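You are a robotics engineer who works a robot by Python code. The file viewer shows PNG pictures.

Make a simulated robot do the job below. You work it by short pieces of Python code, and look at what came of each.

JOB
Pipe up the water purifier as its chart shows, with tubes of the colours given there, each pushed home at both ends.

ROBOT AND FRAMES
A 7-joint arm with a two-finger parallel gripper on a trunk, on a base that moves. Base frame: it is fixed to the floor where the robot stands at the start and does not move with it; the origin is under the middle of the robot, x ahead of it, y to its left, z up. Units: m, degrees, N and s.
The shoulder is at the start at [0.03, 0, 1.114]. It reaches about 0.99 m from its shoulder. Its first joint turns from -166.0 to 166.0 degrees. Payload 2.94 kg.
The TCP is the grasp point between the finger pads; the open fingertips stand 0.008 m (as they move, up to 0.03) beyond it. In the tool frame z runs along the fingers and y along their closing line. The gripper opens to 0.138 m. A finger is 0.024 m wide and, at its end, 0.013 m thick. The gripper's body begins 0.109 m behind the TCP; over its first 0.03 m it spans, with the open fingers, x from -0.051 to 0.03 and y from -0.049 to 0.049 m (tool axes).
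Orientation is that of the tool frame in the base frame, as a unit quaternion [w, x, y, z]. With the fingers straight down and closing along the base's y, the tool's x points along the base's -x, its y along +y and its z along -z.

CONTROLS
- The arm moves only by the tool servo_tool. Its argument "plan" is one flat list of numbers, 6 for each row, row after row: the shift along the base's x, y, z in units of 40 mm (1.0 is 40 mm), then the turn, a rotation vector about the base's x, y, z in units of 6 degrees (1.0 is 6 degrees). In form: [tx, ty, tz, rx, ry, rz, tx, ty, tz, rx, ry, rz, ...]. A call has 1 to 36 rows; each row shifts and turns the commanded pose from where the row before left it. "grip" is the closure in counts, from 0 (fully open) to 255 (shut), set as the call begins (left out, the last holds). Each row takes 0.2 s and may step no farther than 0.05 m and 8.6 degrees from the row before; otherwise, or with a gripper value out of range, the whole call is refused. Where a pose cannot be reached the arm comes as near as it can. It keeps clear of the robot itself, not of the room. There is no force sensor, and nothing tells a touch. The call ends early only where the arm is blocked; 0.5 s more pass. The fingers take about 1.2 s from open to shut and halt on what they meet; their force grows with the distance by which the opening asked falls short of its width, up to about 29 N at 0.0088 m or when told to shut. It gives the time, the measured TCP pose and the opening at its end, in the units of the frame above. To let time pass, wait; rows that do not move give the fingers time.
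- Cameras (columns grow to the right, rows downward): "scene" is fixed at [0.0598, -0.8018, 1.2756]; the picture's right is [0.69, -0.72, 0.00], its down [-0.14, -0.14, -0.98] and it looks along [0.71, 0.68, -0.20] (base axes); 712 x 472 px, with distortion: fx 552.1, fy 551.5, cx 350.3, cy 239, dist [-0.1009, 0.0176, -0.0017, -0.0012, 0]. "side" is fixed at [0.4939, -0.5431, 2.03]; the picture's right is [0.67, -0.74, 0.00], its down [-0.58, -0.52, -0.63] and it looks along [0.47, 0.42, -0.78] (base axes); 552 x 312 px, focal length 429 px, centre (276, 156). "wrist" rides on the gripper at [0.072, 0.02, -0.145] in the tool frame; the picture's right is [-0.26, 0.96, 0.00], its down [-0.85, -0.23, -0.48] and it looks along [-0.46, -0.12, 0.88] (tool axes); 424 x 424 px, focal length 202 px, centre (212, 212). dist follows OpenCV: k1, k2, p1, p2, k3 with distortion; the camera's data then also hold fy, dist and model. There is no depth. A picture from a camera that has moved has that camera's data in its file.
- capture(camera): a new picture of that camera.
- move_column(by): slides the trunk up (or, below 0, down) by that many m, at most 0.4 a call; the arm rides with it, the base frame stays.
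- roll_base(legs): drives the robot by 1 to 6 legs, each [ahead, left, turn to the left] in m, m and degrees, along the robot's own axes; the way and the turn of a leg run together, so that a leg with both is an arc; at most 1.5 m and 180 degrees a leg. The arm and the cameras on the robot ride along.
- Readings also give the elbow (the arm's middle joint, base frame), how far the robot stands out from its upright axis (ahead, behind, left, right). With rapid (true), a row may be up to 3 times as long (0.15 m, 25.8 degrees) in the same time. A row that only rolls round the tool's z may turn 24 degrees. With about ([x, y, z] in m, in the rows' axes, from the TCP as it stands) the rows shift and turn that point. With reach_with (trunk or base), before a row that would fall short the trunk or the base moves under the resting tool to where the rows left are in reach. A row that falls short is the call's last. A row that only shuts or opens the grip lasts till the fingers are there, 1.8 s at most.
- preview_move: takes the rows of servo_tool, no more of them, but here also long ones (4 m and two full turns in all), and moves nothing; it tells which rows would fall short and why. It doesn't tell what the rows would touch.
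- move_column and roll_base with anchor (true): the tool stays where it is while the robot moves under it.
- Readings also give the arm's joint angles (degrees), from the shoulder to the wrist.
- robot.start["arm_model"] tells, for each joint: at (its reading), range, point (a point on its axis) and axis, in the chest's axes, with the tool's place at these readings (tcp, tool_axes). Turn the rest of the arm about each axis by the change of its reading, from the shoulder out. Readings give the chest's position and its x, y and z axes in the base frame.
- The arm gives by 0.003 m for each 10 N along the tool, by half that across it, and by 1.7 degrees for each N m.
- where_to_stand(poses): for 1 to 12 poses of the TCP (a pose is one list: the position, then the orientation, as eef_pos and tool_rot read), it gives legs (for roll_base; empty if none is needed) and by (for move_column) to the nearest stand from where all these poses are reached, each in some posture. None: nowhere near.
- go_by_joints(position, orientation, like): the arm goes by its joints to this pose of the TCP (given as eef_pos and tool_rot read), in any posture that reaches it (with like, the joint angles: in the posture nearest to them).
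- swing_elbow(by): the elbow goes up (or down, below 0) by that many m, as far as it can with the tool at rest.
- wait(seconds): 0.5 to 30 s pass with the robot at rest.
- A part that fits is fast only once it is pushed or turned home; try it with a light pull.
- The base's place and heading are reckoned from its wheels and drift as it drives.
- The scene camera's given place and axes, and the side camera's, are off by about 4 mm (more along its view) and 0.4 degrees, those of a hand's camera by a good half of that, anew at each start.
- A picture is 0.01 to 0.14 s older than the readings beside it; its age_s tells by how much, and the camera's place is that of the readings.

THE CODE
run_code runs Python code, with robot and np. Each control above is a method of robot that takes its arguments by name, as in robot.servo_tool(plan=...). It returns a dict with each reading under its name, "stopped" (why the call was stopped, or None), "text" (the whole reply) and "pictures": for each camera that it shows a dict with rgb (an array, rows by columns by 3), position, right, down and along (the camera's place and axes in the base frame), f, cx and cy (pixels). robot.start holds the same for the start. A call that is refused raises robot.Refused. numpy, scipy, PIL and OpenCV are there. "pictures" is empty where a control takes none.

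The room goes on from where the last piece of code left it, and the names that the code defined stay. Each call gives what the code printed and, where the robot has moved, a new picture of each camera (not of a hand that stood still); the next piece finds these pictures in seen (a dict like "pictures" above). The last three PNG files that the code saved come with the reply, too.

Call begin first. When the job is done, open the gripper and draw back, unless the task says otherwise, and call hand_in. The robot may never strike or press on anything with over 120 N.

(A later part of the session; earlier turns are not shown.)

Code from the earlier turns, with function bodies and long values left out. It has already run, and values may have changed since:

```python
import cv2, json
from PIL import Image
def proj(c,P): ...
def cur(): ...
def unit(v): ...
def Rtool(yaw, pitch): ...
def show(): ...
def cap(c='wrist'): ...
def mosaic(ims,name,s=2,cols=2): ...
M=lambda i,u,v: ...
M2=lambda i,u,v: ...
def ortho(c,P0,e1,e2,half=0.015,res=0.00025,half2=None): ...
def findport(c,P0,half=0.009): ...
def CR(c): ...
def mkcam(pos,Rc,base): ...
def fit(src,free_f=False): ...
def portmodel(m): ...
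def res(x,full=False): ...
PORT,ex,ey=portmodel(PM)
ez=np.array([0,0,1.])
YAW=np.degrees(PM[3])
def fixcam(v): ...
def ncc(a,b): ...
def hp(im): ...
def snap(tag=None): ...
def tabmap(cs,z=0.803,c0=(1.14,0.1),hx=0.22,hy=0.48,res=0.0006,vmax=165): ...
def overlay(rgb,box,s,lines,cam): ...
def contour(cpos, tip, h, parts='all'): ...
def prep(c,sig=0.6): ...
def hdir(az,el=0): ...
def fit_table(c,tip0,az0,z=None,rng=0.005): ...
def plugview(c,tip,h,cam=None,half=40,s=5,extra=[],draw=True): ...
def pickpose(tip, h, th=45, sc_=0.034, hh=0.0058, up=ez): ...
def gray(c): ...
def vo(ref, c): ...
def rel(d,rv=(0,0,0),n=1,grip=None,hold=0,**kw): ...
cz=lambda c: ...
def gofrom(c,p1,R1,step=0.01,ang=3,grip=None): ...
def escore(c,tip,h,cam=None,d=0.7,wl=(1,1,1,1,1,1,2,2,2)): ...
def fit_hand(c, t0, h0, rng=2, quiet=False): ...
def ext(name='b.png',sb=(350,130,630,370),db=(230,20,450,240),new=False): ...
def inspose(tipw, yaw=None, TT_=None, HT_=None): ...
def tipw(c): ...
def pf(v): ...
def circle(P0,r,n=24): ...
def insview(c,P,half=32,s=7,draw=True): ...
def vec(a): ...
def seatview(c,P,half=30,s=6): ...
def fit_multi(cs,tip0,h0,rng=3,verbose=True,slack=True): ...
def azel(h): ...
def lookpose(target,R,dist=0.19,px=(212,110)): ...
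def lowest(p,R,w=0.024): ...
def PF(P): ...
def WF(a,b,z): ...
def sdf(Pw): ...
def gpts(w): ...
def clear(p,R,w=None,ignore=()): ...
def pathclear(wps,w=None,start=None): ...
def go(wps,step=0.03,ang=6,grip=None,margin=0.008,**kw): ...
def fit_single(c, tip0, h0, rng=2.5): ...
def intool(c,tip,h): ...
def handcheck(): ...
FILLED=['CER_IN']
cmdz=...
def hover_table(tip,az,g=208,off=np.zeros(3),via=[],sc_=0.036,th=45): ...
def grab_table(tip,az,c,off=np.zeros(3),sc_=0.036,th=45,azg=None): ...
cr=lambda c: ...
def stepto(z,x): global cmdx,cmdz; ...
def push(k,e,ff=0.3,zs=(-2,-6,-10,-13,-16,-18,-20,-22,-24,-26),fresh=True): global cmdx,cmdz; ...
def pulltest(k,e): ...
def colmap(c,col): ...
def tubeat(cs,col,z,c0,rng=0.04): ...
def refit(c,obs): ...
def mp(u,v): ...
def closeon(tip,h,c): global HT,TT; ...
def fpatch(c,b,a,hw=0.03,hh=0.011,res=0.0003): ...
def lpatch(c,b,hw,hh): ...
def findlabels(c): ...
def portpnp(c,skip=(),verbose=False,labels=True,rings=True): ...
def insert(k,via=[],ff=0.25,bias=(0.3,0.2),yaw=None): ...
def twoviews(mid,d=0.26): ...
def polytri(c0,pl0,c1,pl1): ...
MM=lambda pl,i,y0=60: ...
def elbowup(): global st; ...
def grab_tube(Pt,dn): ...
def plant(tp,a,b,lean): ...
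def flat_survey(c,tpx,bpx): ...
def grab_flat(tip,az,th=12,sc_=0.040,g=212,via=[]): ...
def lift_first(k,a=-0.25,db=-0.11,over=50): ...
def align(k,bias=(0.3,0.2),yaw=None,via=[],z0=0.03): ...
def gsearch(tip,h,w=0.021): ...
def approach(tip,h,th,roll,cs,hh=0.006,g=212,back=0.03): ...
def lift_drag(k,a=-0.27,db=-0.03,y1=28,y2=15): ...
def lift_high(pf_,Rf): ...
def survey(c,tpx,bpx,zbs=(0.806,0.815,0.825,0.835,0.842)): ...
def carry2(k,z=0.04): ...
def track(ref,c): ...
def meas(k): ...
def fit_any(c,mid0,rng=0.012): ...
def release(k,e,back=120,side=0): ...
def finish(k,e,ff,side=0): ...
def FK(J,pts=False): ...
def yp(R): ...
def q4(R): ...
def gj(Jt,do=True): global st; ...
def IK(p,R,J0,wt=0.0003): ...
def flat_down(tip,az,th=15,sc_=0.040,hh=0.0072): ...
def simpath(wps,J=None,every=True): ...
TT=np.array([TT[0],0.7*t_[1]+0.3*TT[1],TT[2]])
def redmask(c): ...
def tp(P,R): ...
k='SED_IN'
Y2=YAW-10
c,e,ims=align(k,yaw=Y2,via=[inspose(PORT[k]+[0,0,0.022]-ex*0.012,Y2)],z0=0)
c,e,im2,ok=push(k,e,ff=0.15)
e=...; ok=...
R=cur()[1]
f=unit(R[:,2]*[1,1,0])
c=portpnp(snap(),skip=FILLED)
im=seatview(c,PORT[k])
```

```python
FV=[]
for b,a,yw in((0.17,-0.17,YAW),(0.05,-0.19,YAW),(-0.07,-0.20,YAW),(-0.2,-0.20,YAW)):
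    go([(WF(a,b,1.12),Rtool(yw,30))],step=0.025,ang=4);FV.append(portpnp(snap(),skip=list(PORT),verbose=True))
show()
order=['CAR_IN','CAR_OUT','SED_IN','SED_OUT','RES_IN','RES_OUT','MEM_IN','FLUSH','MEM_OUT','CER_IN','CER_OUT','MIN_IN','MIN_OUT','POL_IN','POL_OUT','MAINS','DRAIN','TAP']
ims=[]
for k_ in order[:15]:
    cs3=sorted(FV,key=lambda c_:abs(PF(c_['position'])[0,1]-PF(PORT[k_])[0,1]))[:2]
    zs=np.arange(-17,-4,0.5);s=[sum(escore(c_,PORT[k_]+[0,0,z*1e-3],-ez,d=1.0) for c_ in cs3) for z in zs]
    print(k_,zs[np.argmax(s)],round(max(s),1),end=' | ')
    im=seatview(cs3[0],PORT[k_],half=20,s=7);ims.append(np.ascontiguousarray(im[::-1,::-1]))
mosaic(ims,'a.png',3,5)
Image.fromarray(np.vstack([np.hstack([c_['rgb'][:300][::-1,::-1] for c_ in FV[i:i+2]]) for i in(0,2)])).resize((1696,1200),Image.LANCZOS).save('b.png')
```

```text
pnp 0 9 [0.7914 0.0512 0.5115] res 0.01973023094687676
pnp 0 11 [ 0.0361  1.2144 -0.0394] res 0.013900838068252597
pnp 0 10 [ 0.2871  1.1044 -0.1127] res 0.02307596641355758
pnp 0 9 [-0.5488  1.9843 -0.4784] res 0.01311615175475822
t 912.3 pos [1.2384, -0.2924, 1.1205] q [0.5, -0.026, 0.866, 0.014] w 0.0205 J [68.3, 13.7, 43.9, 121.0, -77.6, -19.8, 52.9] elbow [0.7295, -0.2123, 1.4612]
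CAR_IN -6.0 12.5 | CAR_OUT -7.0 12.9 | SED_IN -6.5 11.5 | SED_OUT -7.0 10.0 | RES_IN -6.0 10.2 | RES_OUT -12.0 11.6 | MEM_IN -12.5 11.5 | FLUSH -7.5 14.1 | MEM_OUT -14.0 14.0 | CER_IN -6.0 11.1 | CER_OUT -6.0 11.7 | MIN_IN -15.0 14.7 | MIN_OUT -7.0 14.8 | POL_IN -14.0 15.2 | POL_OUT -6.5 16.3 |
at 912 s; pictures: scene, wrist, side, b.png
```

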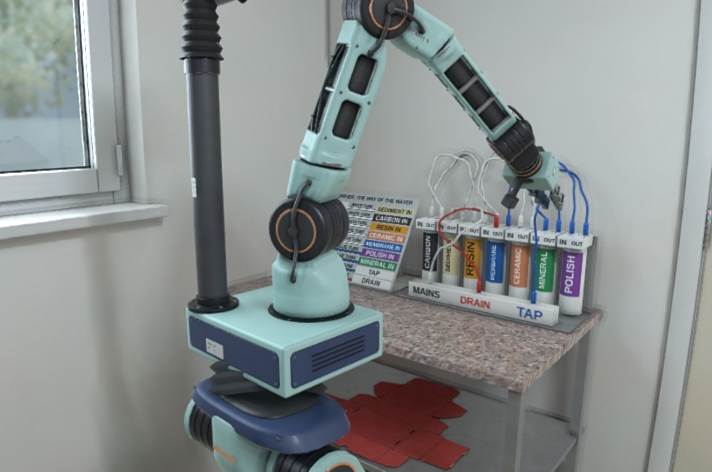

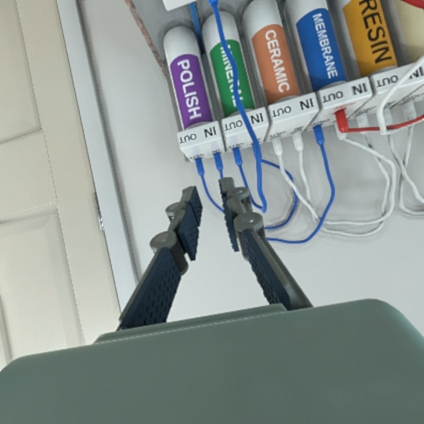

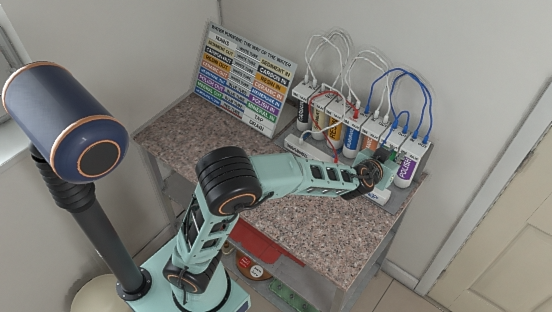

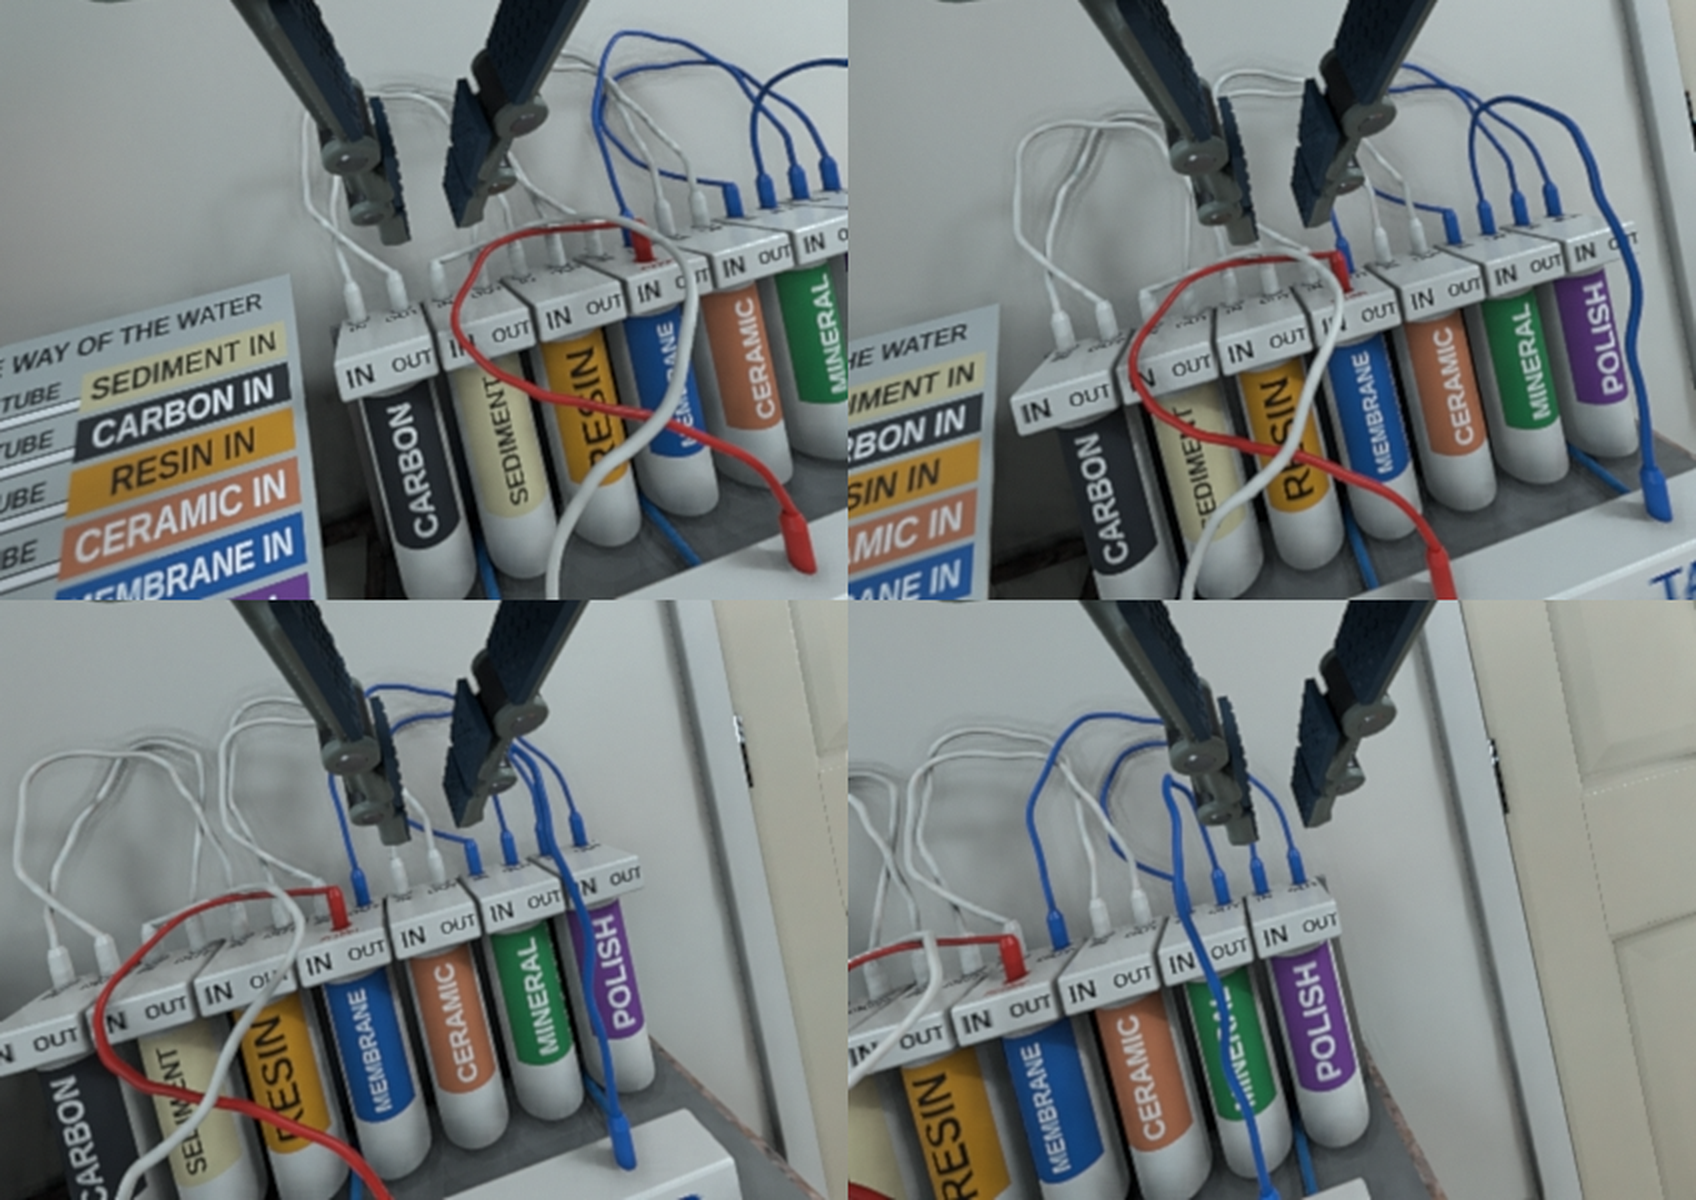

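```python
from PIL import ImageDraw
def tile(c_,k_,half=17,s=9):
    P=PORT[k_];u0,v0=proj(c_,P+[0,0,0.016])[0]
    M=np.array([[-s,0,s*half+s*u0],[0,-s,s*half+s*v0]],float)
    im=Image.fromarray(cv2.warpAffine(c_['rgb'],M,(2*half*s,2*half*s),flags=cv2.INTER_CUBIC));d=ImageDraw.Draw(im)
    vd=unit((P-c_['position'])*[1,1,0]);sd_=np.cross(ez,vd)
    for z,r in((0,0.0065),(0.026,0.0065),(0.033,0.003)):
        for sg in(-1,1):
            uv=proj(c_,np.array([P+[0,0,z]+sg*sd_*(r+0.001),P+[0,0,z]+sg*sd_*(r+0.006)]));xy=uv@M[:,:2].T+M[:,2]
            d.line([tuple(x) for x in xy],fill=(255,0,255),width=1)
    d.text((4,4),k_,fill=(0,0,0));return np.array(im)
sel={'CAR_IN':0,'CAR_OUT':0,'SED_IN':0,'SED_OUT':1,'RES_IN':1,'RES_OUT':1,'MEM_IN':1,'FLUSH':2,'MEM_OUT':2,'CER_IN':3,'CER_OUT':2,'MIN_IN':2,'MIN_OUT':2,'POL_IN':3,'POL_OUT':3}
T3=[tile(FV[i],k_) for k_,i in sel.items()]
Image.fromarray(np.vstack([np.hstack(T3[i:i+5]) for i in(0,5,10)])).save('c.png')
```

```text
at 912 s; pictures: c.png
```

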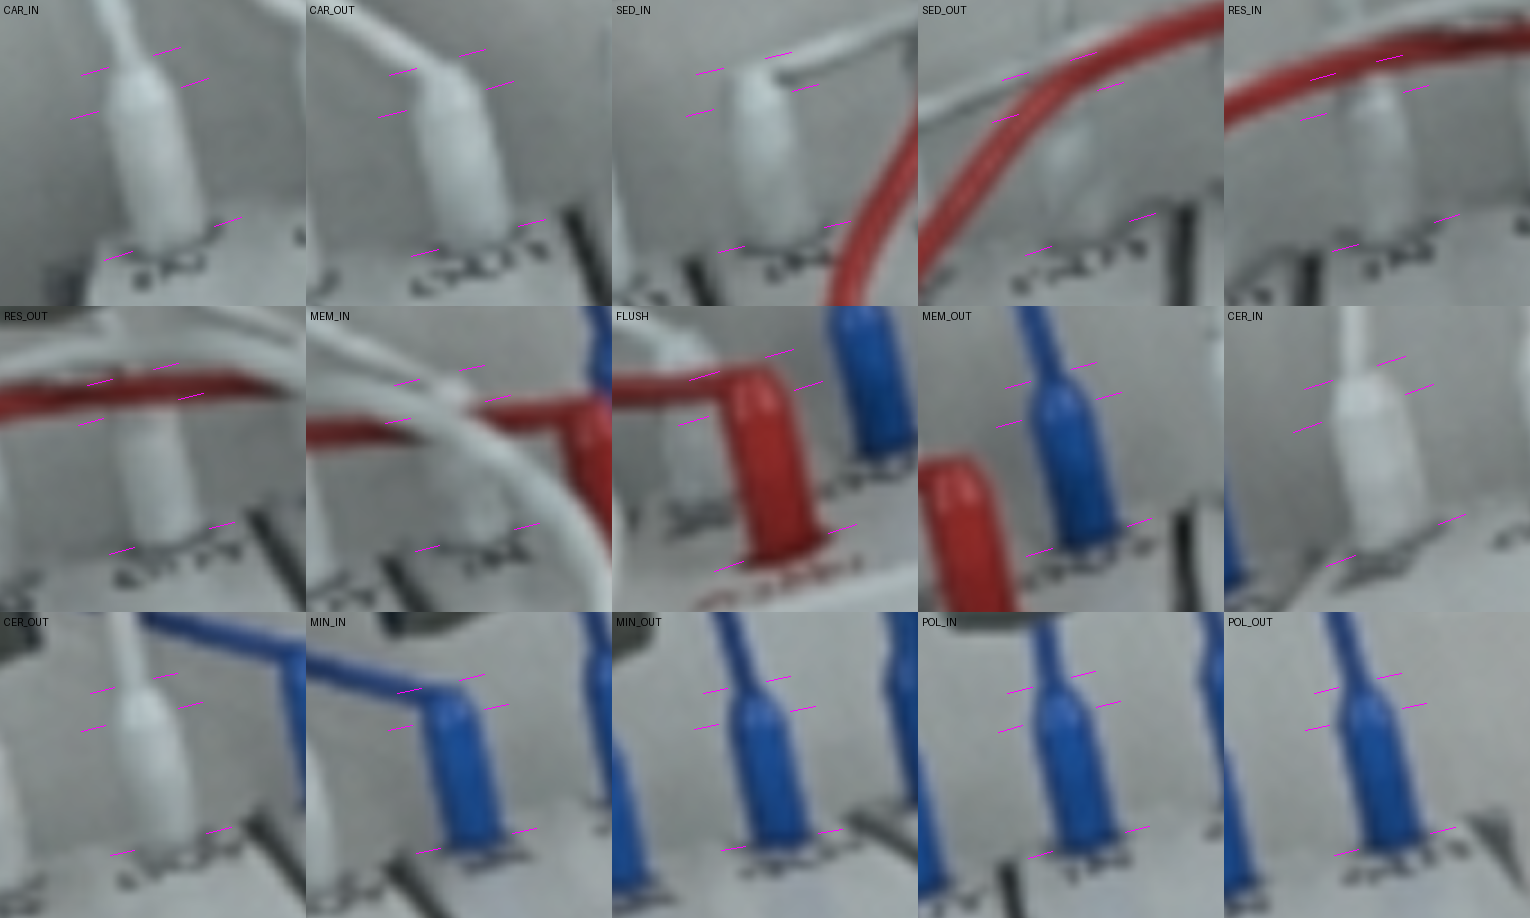

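```python
go([(WF(-0.27,-0.12,1.08),Rtool(YAW,50)),(WF(-0.27,0.0,0.98),Rtool(YAW,50))],step=0.025,ang=4);cb=snap()
T4=[tile(cb,k_,half=25,s=7) for k_ in('MAINS','DRAIN','TAP')]
go([(WF(-0.36,-0.02,1.03),Rtool(YAW,75))],step=0.025,ang=4)
rel([0,0,0],grip=0,hold=1);st=robot.wait(seconds=3);show()
Image.fromarray(np.hstack(T4)).save('a.png')
s0=robot.start['pictures'];s1={n:cap(n) for n in('scene','side')}
Image.fromarray(np.vstack([np.hstack([s0['scene']['rgb'][120:420,300:640],s1['scene']['rgb'][120:420,300:640]]),np.hstack([s0['side']['rgb'][10:310,120:460],s1['side']['rgb'][10:310,120:460]])])).resize((1496,1320),Image.LANCZOS).save('b.png')
```

```text
t 922.1 pos [1.0672, -0.1215, 1.0307] q [0.126, -0.028, 0.992, 0.004] w 0.1381 J [84.0, 30.2, 99.7, 127.4, -43.4, 50.4, 36.0] elbow [0.7217, -0.2904, 1.4293]
at 922 s; pictures: scene, wrist, side, a.png, b.png
```

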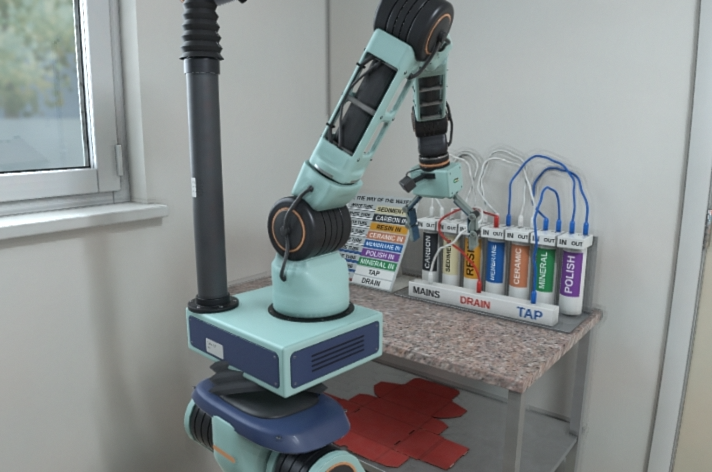

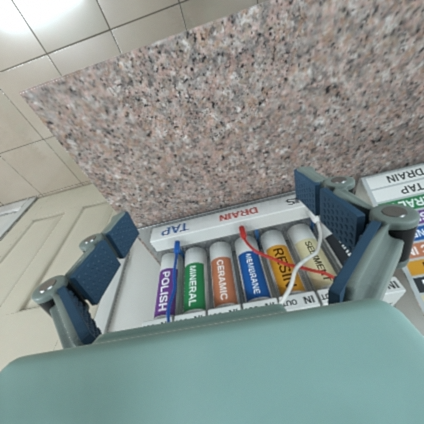

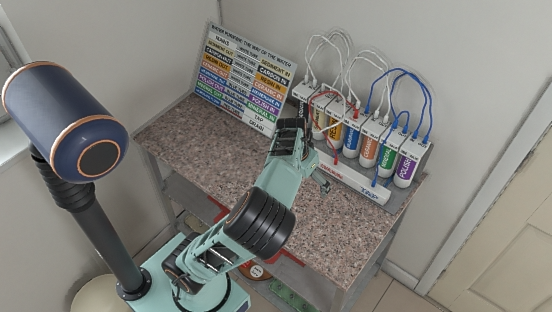

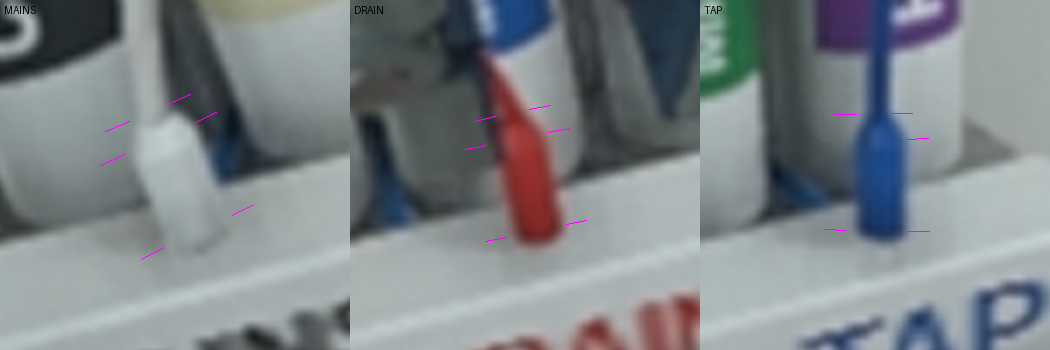

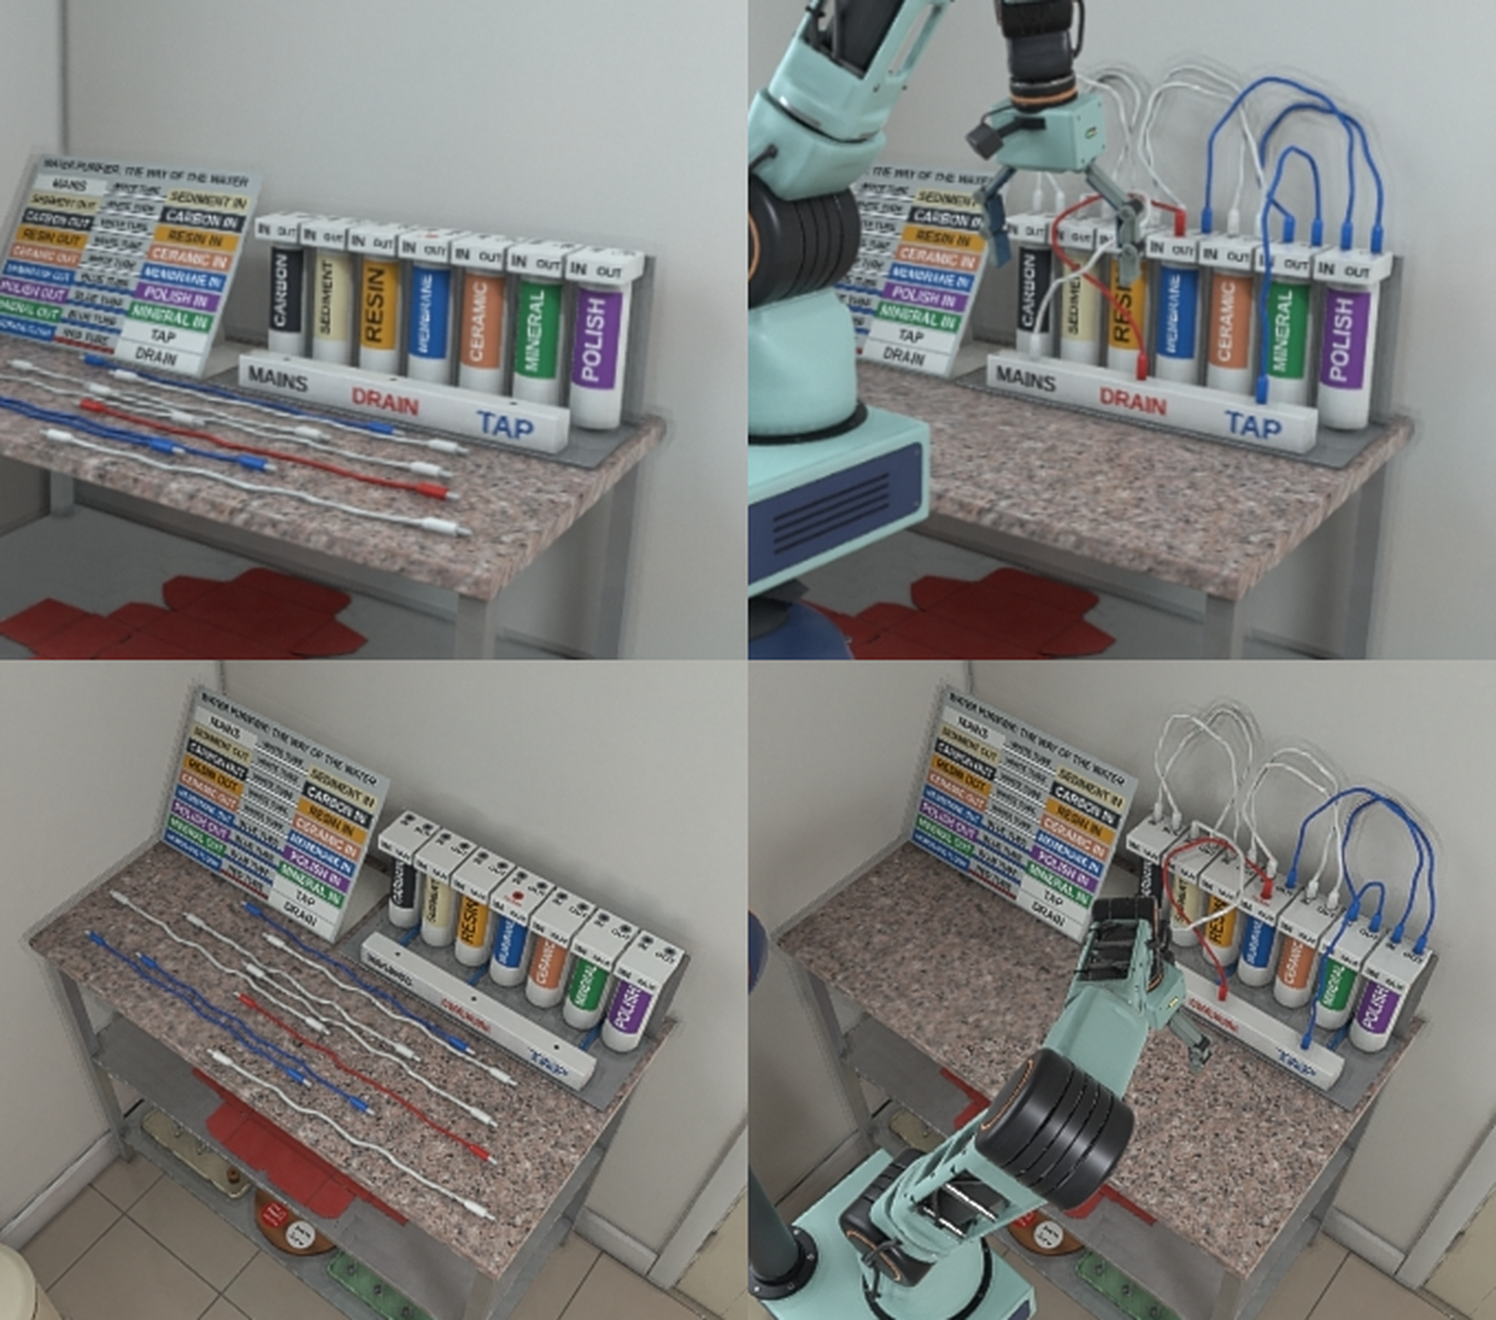

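Request:
hand_in()

```text
Handed in.
```

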